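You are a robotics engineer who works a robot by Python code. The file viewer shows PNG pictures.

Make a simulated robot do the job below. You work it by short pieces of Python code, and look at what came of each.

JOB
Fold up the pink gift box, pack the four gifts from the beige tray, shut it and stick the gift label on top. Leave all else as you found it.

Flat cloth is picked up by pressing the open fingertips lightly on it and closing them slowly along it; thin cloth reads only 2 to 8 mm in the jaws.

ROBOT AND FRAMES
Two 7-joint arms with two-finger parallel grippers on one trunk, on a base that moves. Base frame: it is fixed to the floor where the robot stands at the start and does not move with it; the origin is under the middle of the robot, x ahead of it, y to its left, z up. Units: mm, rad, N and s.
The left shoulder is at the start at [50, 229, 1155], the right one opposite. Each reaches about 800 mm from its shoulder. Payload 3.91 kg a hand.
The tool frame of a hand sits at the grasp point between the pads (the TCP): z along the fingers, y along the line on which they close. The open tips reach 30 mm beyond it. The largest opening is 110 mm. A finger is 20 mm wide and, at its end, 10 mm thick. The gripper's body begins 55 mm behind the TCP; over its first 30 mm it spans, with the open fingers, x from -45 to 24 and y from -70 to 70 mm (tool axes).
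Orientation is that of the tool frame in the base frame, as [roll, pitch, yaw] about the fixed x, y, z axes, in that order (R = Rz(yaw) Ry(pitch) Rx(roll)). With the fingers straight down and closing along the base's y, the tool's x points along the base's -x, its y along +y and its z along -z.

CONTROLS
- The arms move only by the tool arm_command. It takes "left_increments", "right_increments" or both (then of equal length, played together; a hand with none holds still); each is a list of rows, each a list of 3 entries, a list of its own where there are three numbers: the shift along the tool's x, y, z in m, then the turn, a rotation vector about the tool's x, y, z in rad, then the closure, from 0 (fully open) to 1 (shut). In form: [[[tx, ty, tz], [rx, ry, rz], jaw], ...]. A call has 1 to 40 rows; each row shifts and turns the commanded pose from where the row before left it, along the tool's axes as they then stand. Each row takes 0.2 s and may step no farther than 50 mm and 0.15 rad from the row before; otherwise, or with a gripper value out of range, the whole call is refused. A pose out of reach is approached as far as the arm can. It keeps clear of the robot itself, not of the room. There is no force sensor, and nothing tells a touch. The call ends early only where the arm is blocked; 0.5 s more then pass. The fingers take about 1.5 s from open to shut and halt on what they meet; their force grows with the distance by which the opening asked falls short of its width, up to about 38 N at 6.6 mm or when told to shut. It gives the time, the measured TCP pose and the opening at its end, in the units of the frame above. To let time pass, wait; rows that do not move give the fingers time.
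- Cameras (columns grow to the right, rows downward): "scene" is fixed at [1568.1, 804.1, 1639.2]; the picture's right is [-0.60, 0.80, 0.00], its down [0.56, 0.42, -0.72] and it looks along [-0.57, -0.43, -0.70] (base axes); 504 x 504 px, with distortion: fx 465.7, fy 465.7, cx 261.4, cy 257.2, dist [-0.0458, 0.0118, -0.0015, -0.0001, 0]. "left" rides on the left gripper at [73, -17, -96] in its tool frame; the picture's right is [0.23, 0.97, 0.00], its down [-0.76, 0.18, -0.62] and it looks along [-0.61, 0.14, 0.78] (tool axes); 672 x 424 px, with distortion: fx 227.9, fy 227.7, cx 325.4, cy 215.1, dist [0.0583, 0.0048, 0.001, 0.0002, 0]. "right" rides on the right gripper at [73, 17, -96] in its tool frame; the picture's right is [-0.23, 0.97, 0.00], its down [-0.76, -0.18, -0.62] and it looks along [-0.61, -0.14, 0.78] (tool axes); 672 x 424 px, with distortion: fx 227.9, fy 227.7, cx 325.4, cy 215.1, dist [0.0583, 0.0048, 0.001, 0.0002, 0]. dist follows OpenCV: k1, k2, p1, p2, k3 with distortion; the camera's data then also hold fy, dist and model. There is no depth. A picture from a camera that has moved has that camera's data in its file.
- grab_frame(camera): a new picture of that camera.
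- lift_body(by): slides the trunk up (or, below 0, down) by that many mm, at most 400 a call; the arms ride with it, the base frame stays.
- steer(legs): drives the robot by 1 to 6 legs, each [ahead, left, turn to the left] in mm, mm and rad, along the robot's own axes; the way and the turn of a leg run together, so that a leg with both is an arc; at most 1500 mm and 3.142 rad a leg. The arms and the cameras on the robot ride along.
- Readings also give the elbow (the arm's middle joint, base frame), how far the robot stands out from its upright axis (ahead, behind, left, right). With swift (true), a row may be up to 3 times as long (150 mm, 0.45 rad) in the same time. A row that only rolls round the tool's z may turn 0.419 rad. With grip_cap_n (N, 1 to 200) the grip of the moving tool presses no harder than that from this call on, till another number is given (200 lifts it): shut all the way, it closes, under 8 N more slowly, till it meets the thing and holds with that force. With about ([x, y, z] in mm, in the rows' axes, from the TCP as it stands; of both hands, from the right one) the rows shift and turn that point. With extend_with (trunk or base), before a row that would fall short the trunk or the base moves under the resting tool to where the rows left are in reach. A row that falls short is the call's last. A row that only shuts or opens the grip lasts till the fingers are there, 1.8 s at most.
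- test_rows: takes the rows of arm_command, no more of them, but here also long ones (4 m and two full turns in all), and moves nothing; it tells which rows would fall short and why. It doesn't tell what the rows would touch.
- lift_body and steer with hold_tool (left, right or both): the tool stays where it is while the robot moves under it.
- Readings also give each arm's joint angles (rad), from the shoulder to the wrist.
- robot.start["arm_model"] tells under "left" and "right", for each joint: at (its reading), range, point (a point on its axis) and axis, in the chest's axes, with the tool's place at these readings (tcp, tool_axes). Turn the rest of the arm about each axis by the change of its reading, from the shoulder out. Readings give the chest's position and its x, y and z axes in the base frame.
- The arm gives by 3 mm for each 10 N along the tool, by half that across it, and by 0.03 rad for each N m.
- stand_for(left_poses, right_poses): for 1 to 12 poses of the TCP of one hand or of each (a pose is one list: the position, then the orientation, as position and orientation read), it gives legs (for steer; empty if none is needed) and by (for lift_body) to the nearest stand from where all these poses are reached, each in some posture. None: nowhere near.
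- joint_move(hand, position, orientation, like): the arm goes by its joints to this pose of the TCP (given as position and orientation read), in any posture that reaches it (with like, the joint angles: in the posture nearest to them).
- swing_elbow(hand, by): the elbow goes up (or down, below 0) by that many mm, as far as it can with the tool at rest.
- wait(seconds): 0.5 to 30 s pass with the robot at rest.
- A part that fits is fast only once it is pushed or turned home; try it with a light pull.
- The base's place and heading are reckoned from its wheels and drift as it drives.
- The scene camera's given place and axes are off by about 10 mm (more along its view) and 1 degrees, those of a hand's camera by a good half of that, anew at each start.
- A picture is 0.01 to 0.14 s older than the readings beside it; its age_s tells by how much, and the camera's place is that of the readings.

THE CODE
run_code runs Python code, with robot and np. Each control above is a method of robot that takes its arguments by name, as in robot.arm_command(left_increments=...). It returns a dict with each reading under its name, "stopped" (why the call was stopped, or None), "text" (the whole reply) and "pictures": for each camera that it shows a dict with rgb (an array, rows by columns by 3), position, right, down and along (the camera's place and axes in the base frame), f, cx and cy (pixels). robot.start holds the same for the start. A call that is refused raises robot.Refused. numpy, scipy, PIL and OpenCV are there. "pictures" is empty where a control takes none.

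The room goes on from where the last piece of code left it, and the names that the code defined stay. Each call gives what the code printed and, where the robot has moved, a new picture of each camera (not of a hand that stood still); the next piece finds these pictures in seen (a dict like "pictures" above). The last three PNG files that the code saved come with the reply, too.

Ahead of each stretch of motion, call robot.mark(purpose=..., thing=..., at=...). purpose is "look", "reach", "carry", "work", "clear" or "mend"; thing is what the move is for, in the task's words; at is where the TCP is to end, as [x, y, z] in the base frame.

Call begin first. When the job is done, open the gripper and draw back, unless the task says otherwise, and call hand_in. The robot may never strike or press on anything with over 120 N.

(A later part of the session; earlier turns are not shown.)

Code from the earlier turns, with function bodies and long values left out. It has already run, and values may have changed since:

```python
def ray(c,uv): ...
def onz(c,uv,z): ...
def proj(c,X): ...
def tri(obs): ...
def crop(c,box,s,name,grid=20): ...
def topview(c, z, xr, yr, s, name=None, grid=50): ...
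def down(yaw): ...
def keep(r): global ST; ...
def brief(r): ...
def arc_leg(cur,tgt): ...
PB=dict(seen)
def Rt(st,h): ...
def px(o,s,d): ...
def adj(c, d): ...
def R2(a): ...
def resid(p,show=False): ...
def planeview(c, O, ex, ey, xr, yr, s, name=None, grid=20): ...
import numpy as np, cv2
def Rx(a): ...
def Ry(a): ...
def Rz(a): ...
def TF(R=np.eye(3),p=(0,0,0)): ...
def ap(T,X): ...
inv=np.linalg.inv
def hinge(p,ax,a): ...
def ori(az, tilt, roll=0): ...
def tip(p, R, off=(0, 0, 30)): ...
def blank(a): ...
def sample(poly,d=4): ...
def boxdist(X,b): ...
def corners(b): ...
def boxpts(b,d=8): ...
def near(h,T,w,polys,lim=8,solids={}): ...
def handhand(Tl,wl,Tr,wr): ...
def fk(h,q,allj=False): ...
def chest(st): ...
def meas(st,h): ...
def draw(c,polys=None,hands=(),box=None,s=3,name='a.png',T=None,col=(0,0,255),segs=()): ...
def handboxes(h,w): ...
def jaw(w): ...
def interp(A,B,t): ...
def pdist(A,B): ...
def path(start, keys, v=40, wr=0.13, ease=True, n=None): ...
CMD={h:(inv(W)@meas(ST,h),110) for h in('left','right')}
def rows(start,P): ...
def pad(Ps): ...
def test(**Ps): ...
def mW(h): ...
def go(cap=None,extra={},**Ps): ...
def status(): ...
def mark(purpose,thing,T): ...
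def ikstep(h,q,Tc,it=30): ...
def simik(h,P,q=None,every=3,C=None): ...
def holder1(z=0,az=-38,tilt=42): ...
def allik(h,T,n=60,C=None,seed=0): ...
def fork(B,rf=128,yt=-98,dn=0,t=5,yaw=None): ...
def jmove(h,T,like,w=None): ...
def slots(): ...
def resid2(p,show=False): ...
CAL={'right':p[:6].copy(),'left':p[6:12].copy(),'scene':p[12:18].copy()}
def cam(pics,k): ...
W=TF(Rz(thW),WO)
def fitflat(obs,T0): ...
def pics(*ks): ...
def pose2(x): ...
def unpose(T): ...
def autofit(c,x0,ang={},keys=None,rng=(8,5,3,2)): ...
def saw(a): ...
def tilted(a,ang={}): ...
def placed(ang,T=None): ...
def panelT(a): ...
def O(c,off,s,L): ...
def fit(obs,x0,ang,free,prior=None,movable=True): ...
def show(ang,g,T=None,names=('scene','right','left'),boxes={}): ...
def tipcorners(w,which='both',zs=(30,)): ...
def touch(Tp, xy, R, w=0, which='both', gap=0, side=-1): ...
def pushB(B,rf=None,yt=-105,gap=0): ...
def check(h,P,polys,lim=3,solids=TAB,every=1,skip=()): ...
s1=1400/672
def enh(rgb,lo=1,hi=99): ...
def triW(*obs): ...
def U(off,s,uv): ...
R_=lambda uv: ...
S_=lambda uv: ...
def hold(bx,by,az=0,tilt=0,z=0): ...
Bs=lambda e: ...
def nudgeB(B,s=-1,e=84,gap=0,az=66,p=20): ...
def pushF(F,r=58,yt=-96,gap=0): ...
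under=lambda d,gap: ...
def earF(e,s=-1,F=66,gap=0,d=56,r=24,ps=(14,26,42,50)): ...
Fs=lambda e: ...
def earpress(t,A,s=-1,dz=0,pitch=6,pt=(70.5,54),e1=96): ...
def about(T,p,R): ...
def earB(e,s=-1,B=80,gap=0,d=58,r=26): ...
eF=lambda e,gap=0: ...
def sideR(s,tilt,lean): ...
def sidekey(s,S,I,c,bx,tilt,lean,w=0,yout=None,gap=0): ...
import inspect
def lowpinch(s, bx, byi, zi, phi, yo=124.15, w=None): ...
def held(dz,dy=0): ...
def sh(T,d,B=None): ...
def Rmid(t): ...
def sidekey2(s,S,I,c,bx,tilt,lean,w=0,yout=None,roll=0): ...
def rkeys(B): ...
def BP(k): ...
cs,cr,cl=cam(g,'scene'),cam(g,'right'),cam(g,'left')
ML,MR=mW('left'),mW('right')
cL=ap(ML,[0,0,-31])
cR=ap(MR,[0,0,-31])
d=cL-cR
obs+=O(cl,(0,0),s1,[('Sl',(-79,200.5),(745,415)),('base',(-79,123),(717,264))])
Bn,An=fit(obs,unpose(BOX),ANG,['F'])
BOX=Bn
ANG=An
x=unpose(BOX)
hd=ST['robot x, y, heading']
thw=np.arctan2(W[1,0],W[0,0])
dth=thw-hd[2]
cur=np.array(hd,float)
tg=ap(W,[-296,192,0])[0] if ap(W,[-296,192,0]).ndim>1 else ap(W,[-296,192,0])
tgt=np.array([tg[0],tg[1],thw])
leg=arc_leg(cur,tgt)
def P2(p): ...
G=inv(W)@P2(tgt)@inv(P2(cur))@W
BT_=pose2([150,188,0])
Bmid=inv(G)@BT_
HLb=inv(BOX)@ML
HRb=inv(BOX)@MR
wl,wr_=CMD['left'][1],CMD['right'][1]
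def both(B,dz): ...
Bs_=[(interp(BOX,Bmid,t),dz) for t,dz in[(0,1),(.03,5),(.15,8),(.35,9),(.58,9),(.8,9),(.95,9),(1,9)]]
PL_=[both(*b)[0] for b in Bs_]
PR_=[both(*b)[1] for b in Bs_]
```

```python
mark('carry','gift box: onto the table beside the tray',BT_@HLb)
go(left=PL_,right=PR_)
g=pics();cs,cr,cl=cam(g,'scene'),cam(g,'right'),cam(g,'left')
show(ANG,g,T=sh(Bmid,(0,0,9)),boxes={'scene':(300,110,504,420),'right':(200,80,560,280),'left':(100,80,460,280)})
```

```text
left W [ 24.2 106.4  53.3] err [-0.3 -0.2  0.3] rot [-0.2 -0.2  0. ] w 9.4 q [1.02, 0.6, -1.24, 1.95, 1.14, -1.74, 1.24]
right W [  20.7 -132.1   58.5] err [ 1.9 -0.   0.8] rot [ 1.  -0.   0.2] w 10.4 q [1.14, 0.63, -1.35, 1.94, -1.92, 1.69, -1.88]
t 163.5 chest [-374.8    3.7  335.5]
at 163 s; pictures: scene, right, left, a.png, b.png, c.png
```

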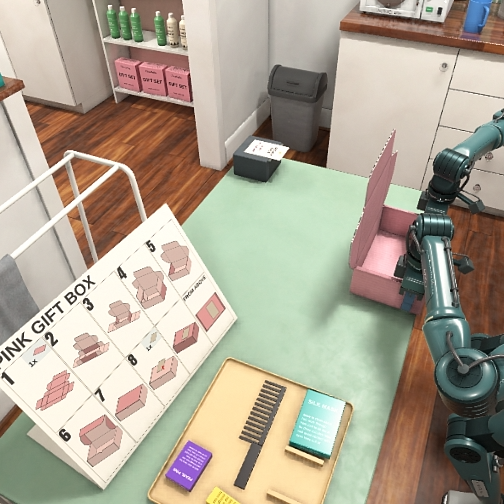

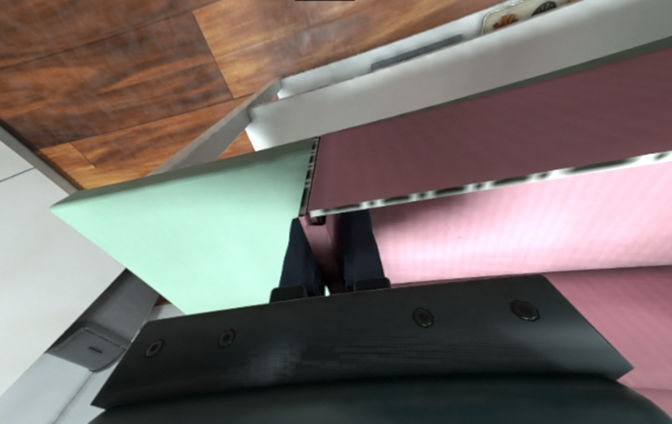

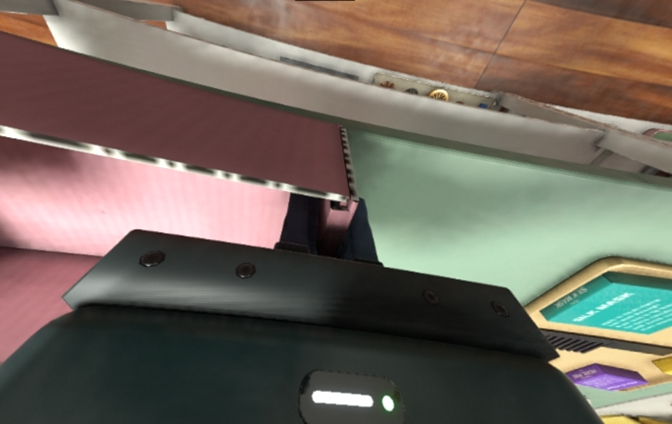

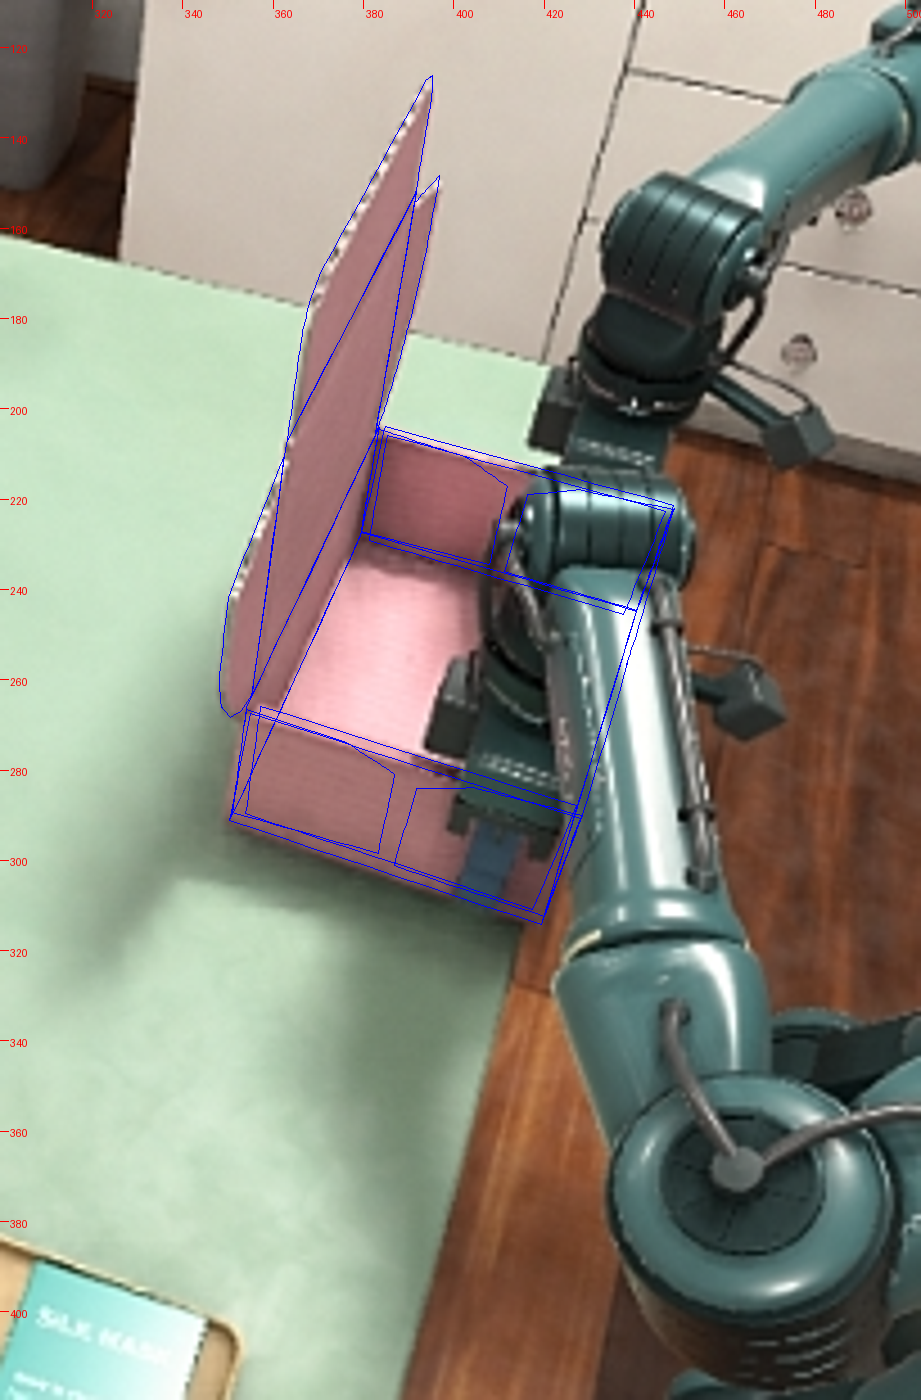

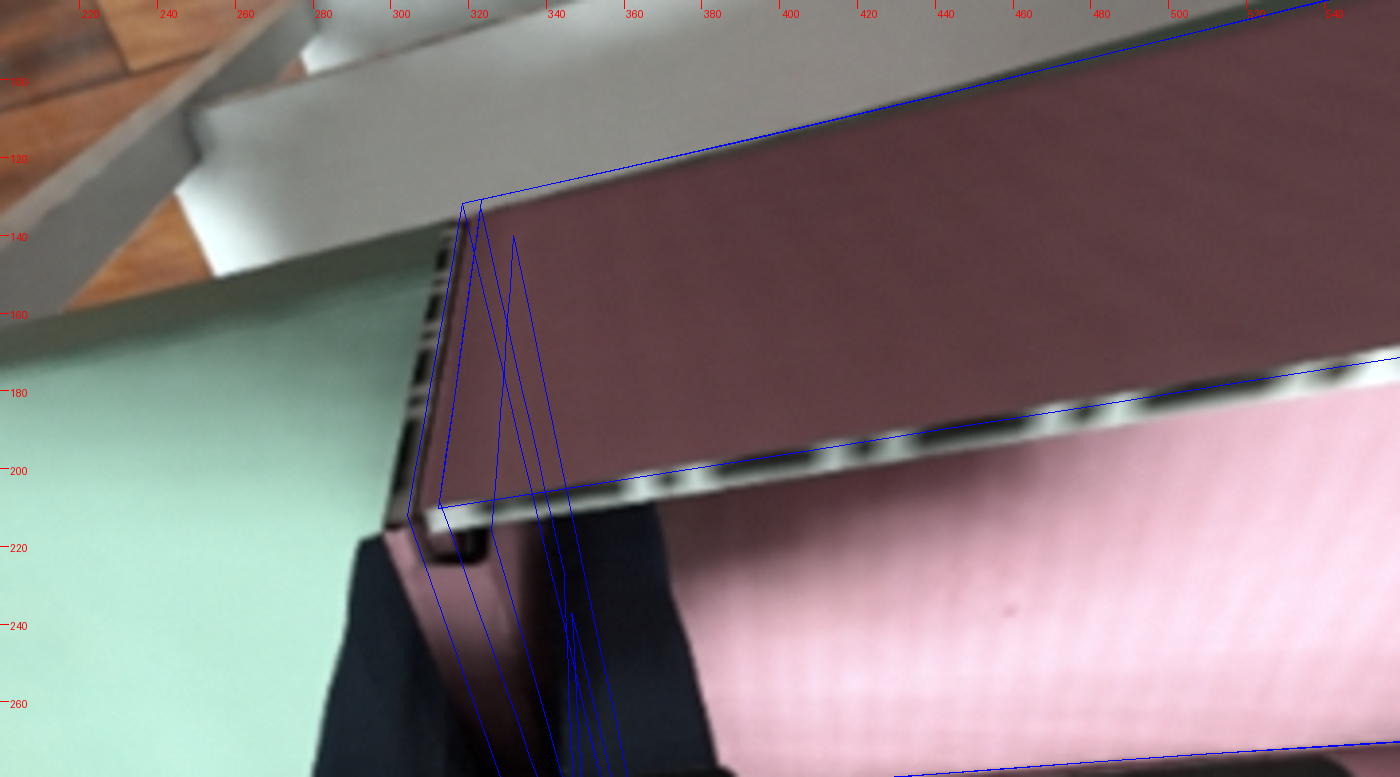

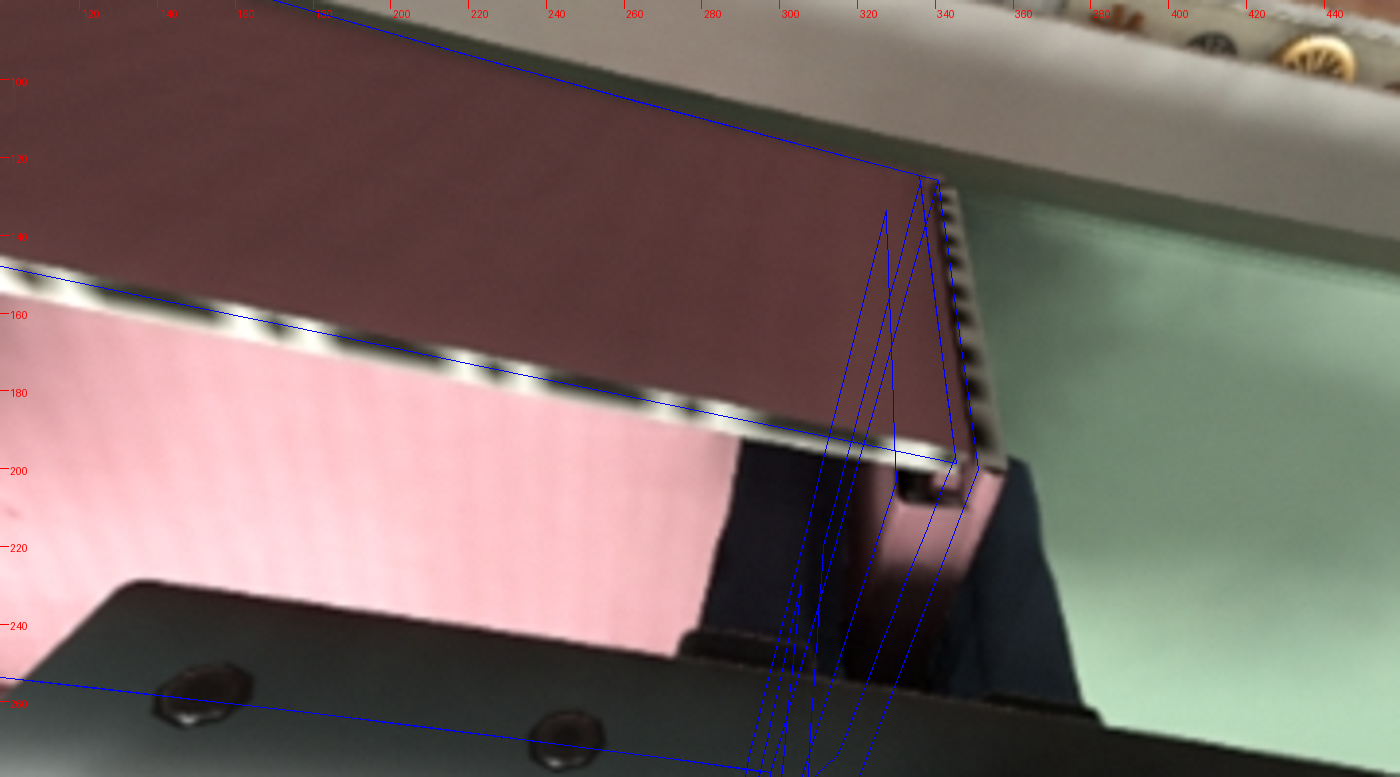

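```python
gS=g
C0=chest(ST)
mark('carry','gift box: onto the table beside the tray',BT_@HLb)
r=keep(robot.steer(legs=[leg]));print(r['stopped'],r['robot x, y, heading'])
Ga=inv(W)@P2(r['robot x, y, heading'])@inv(P2(cur))@W
for h in CMD: CMD[h]=(Ga@CMD[h][0],CMD[h][1])
status();Bnow=Ga@Bmid;print(unpose(Bnow))
g=pics();cs,cr,cl=cam(g,'scene'),cam(g,'right'),cam(g,'left')
show(ANG,g,T=sh(Bnow,(0,0,9)),boxes={'scene':(230,160,504,504),'right':(0,0,672,424),'left':(0,0,672,424)})
```

```text
None [858.3, 984.8, -1.334]
left W [102.4 300.5  52.5] err [-4.   2.6 -0.5] rot [-0.1 -0.1 -0.2] w 9.4 q [1.02, 0.6, -1.24, 1.95, 1.14, -1.74, 1.24]
right W [105.   61.4  57.1] err [-3.4  2.1 -0.6] rot [1. 0. 0.] w 10.5 q [1.14, 0.63, -1.35, 1.94, -1.92, 1.69, -1.88]
t 165.8 chest [-294.5  186.9  336.9]
[154.4 180.2  -0.1]
at 166 s; pictures: scene, right, left, a.png, b.png, c.png
```

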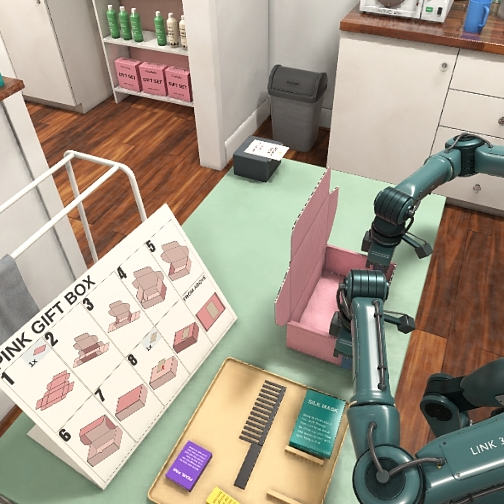

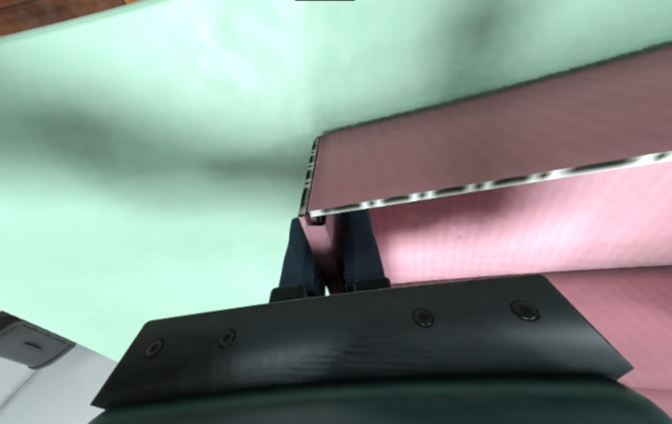

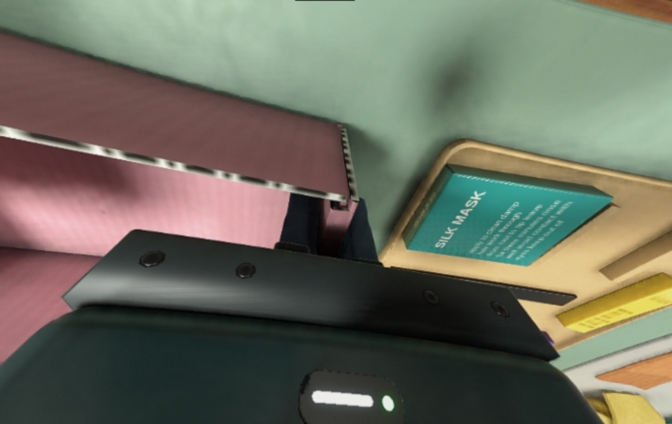

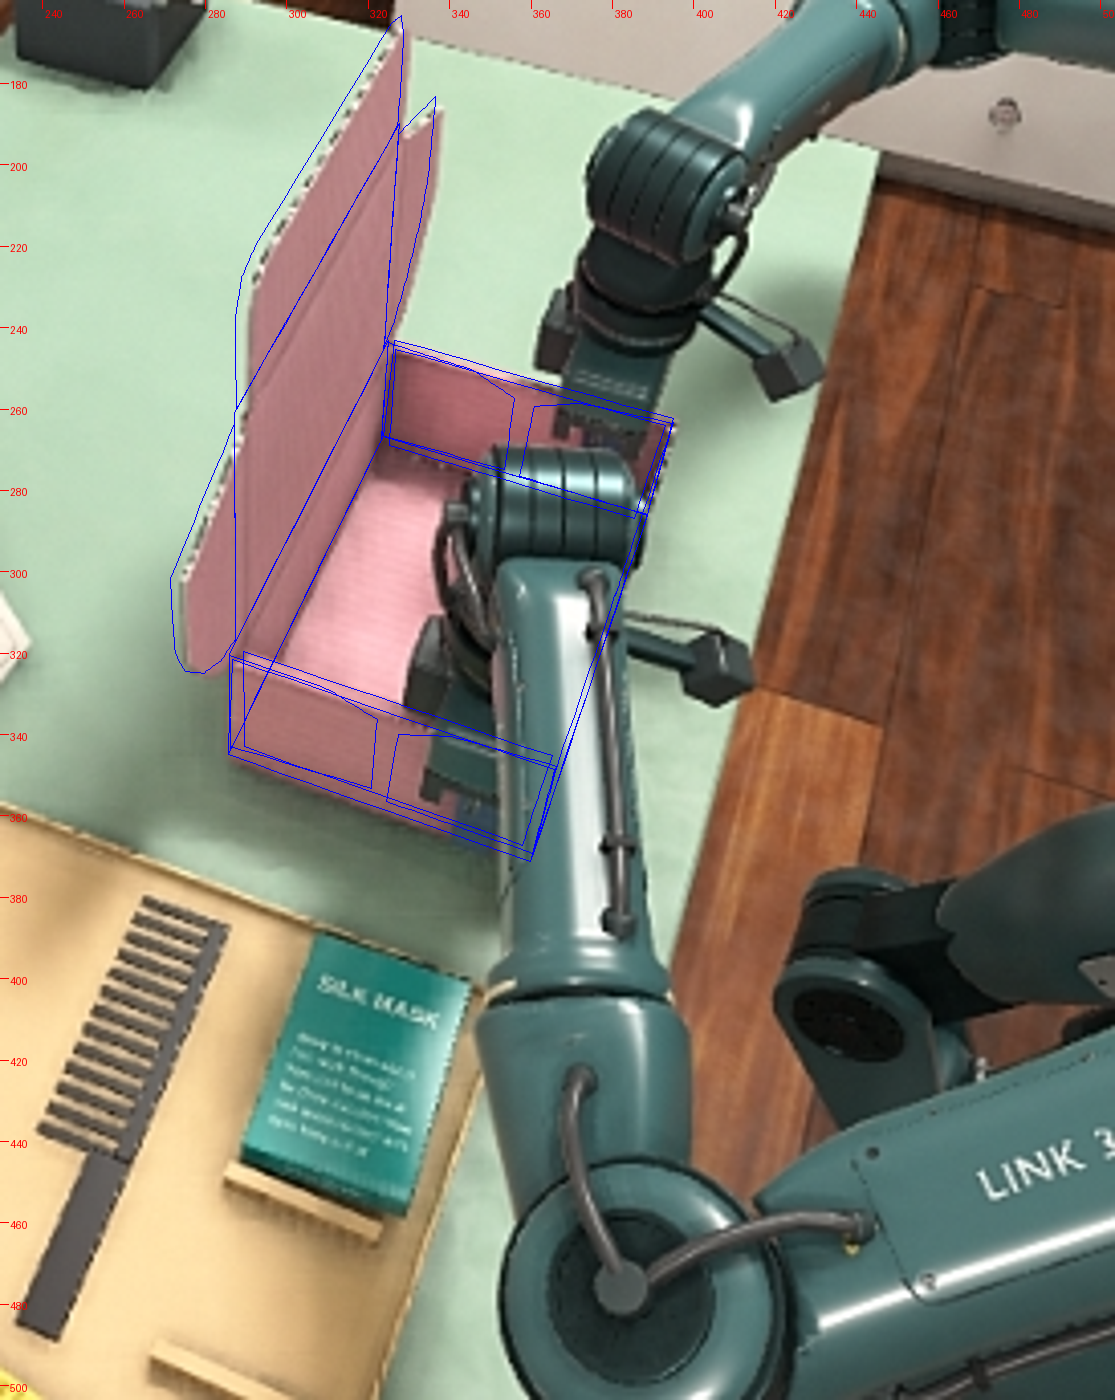

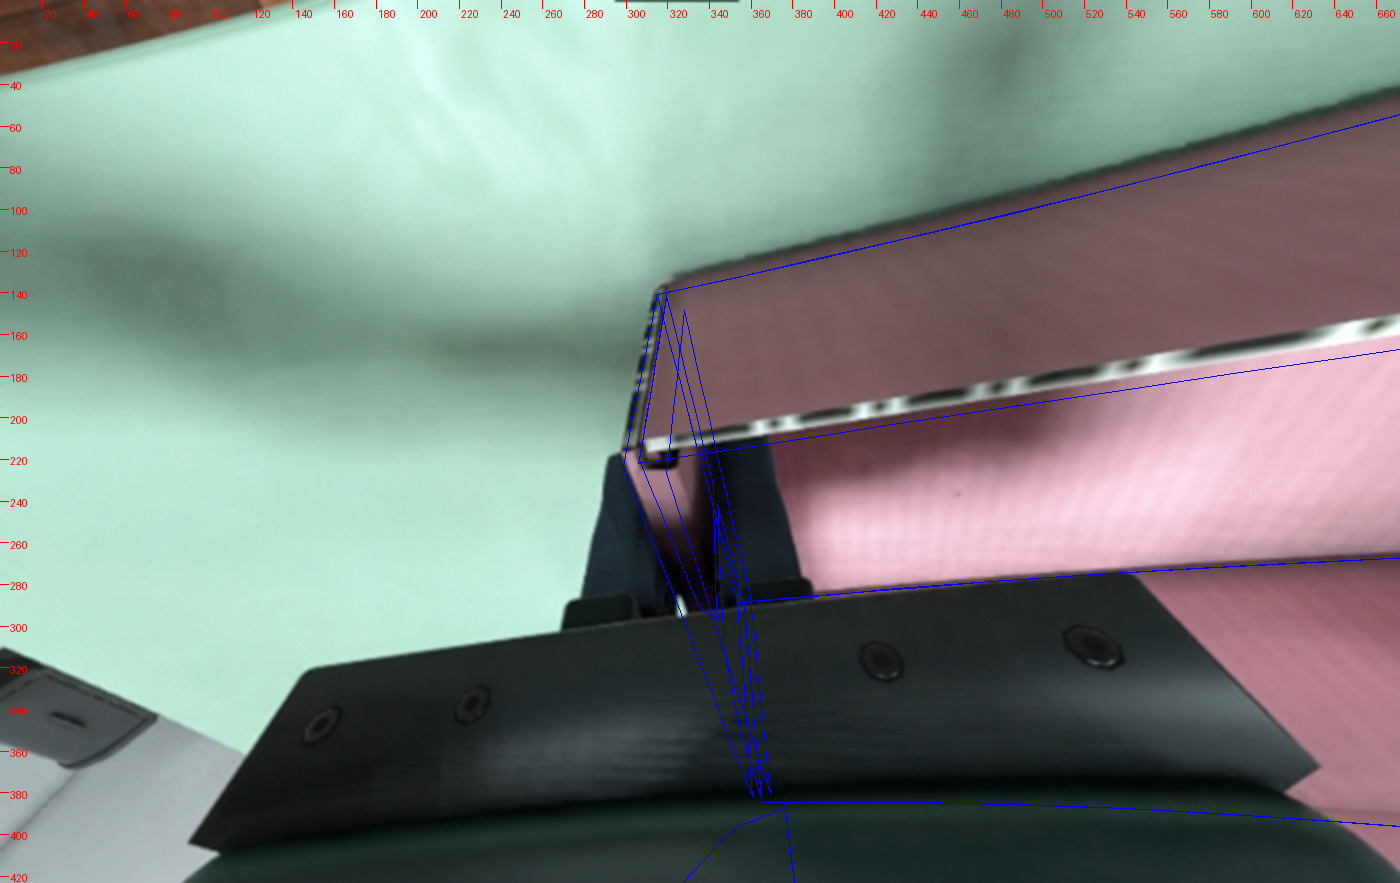

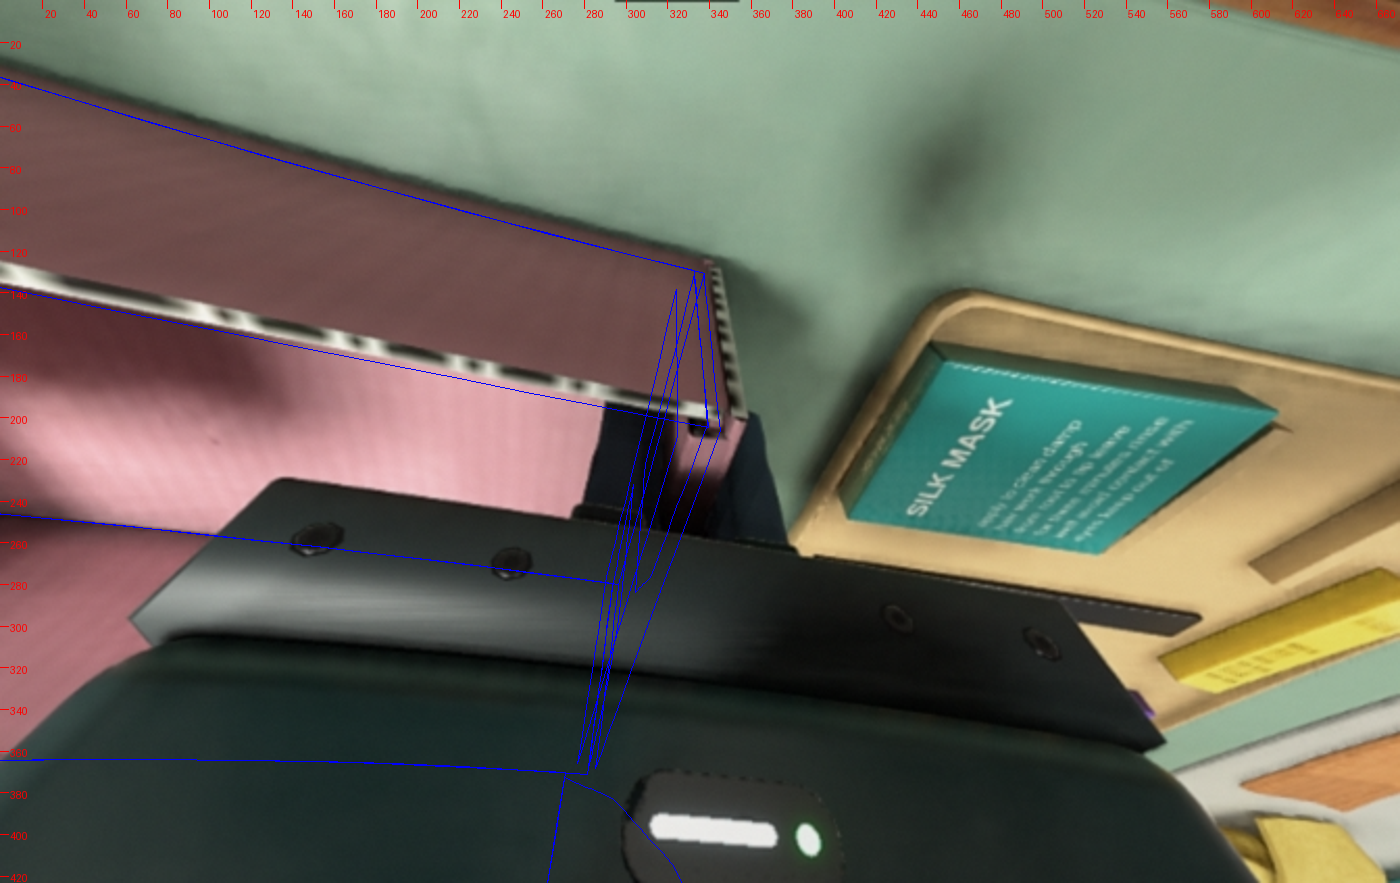

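```python
ML,MR=mW('left'),mW('right')
CMD['left']=(ML,wl);CMD['right']=(MR,wr_)
Bnow=sh(Bnow,(-4,2.3,0));HRb=inv(Bnow)@MR;c0=ap(HRb,[0,0,-31]);print(HRb.round(3),c0)
R1=Rx(-1)@ori(0,0,0)
Tr_=Bnow@tip(c0+np.array([0,-0.6,-21]),R1,(0,0,-31))
ts=[.08,.22,.38,.52,.64,.76,.88,1,1]
PL_=[(sh(ML,(0,0,-17*t)),wl) for t in ts];PR_=[(interp(MR,Tr_,t),wr_) for t in ts]
test(left=PL_,right=PR_)
mark('work','gift box: set down and press inner walls down',Tr_)
go(left=PL_,right=PR_)
g=pics();cs,cr,cl=cam(g,'scene'),cam(g,'right'),cam(g,'left')
crop(cr,(280,180,380,250),13,'a.png');crop(cl,(290,170,390,240),13,'b.png');crop(cs,(300,230,400,310),13,'c.png')
```

```text
[[  -1.     0.    -0.   -45.2]
 [   0.     1.    -0.  -121.2]
 [  -0.    -0.    -1.    57.1]
 [   0.     0.     0.     1. ]] [ -45.1 -120.    88.1]
every row is in reach
left W [102.6 301.5  42.5] err [0.2 1.  7. ] rot [-0.1 -0.5 -0.1] w 9.5 q [1.0, 0.6, -1.25, 1.93, 1.12, -1.72, 1.23]
right W [105.3  62.8  43.6] err [0.3 1.3 7.5] rot [ 0.  -0.3 -0.1] w 9.9 q [1.11, 0.64, -1.36, 1.92, -1.95, 1.64, -1.9]
t 167.9 chest [-296.   186.6  336.4]
at 168 s; pictures: scene, right, left, a.png, b.png, c.png
```

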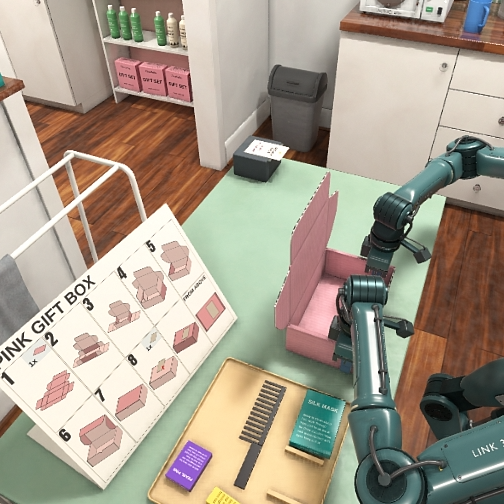

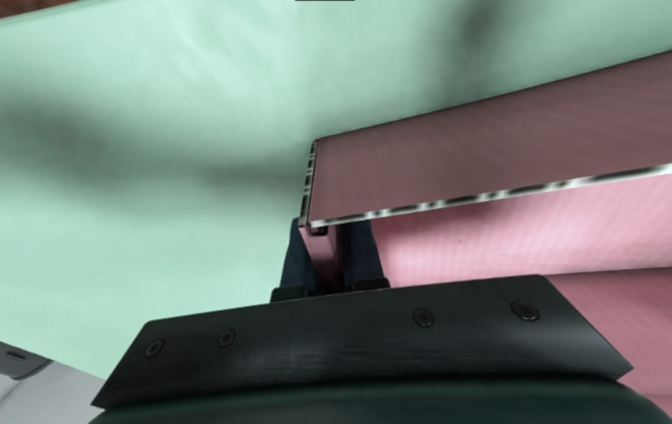

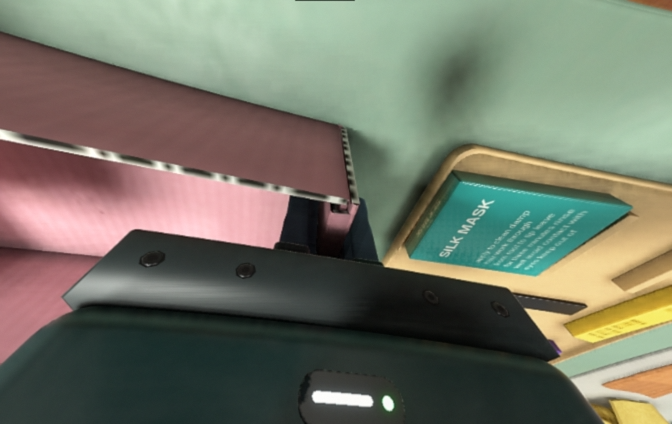

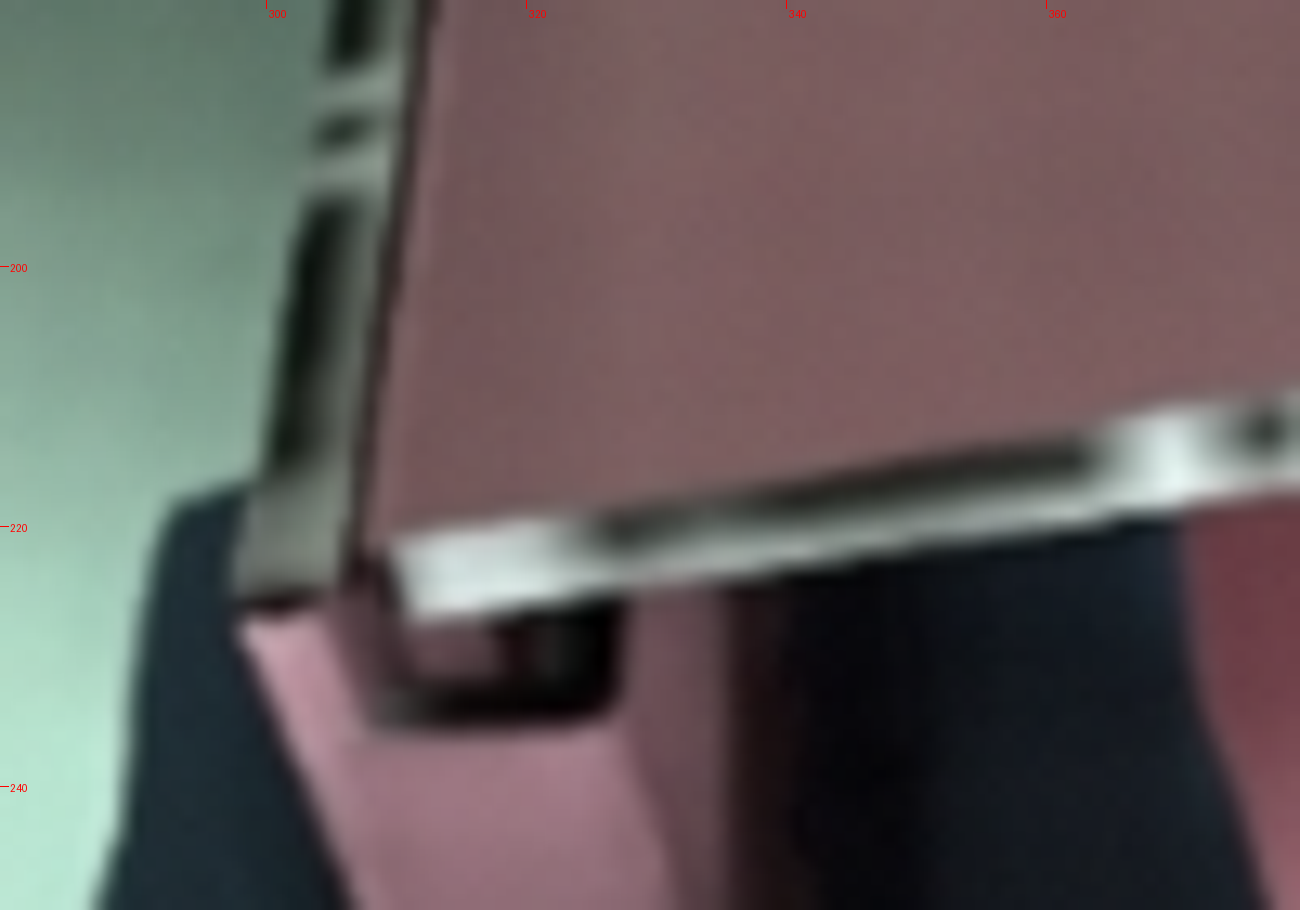

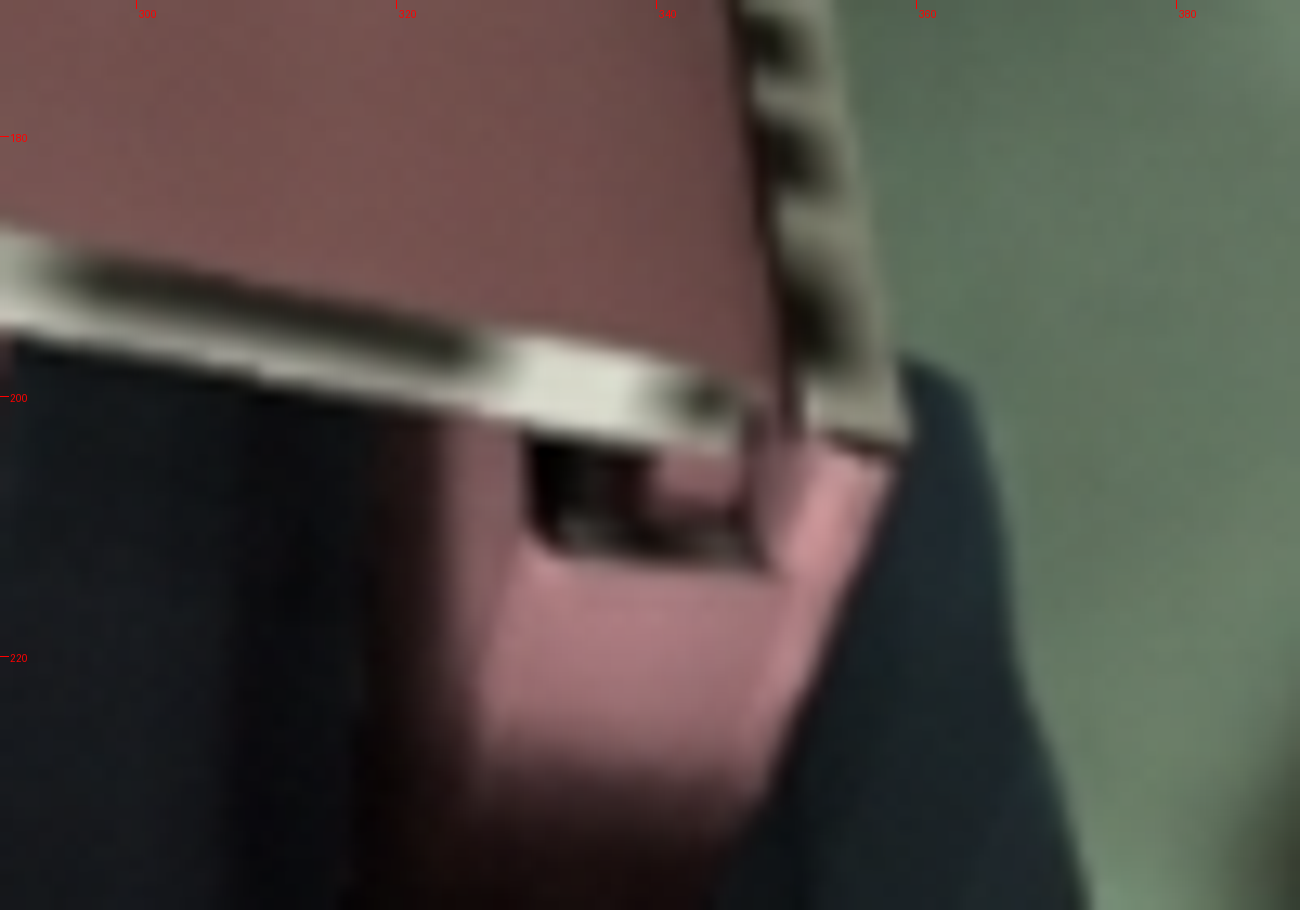

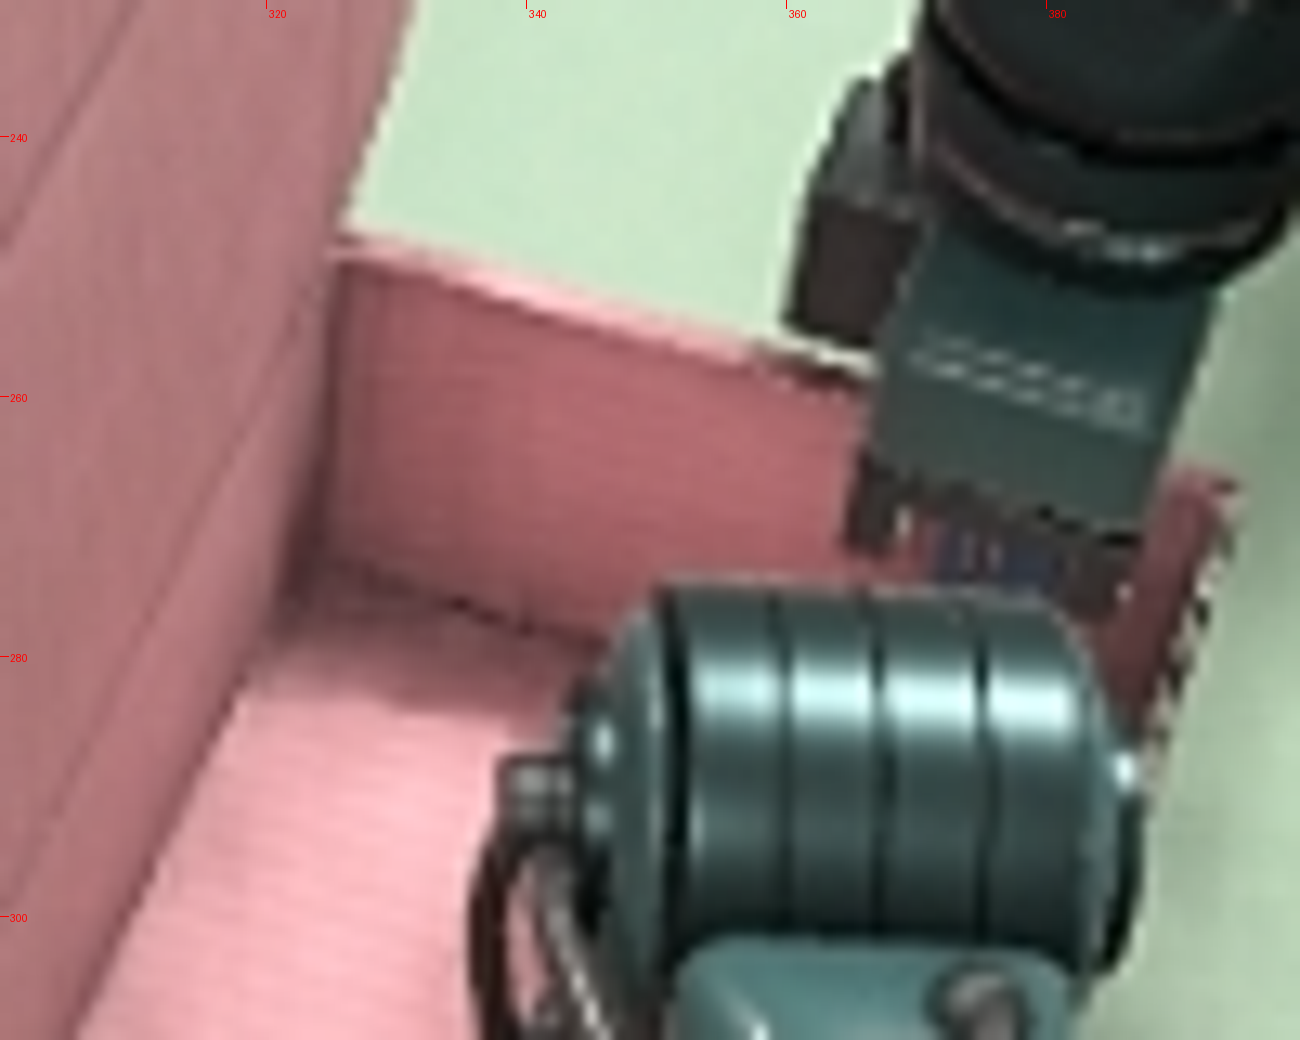

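```python
BOX=pose2([150.3,183.2,0.2])
def vert(bx,by,z,B=None): return (BOX if B is None else B)@tip((bx,by,z),ori(0,0,0))
Ps={}
for h,s in(('left',1),('right',-1)):
    k0=(sh(CMD[h][0],(0,0,6)),18)
    Ps[h]=[(sh(CMD[h][0],(0,0,3)),14),k0]+path(k0,[(vert(-40,s*119.6,50),24),(vert(-15,s*119.6,90),24)],n=6)
test(**Ps);mark('clear','gift box: let go of the side walls',Ps['left'][-1][0]);go(**Ps)
g=pics();cs,cr,cl=cam(g,'scene'),cam(g,'right'),cam(g,'left')
show(ANG,g,boxes={'scene':(230,160,504,504),'right':(200,30,672,300),'left':(0,30,472,300)})
```

```text
every row is in reach
left W [135.1 302.1 120.4] err [ 0.2 -0.6  0.4] rot [ 0.3  0.  -0. ] w 24.3 q [1.25, 0.59, -1.26, 1.86, 1.35, -1.77, 1.21]
right W [136.2  64.  120.6] err [0.4 0.4 0.6] rot [-1.4 -0.  -0.1] w 23.6 q [1.26, 0.59, -1.27, 1.86, -1.79, 1.78, -1.94]
t 170.8 chest [-295.4  186.2  333.8]
at 171 s; pictures: scene, right, left, a.png, b.png, c.png
```

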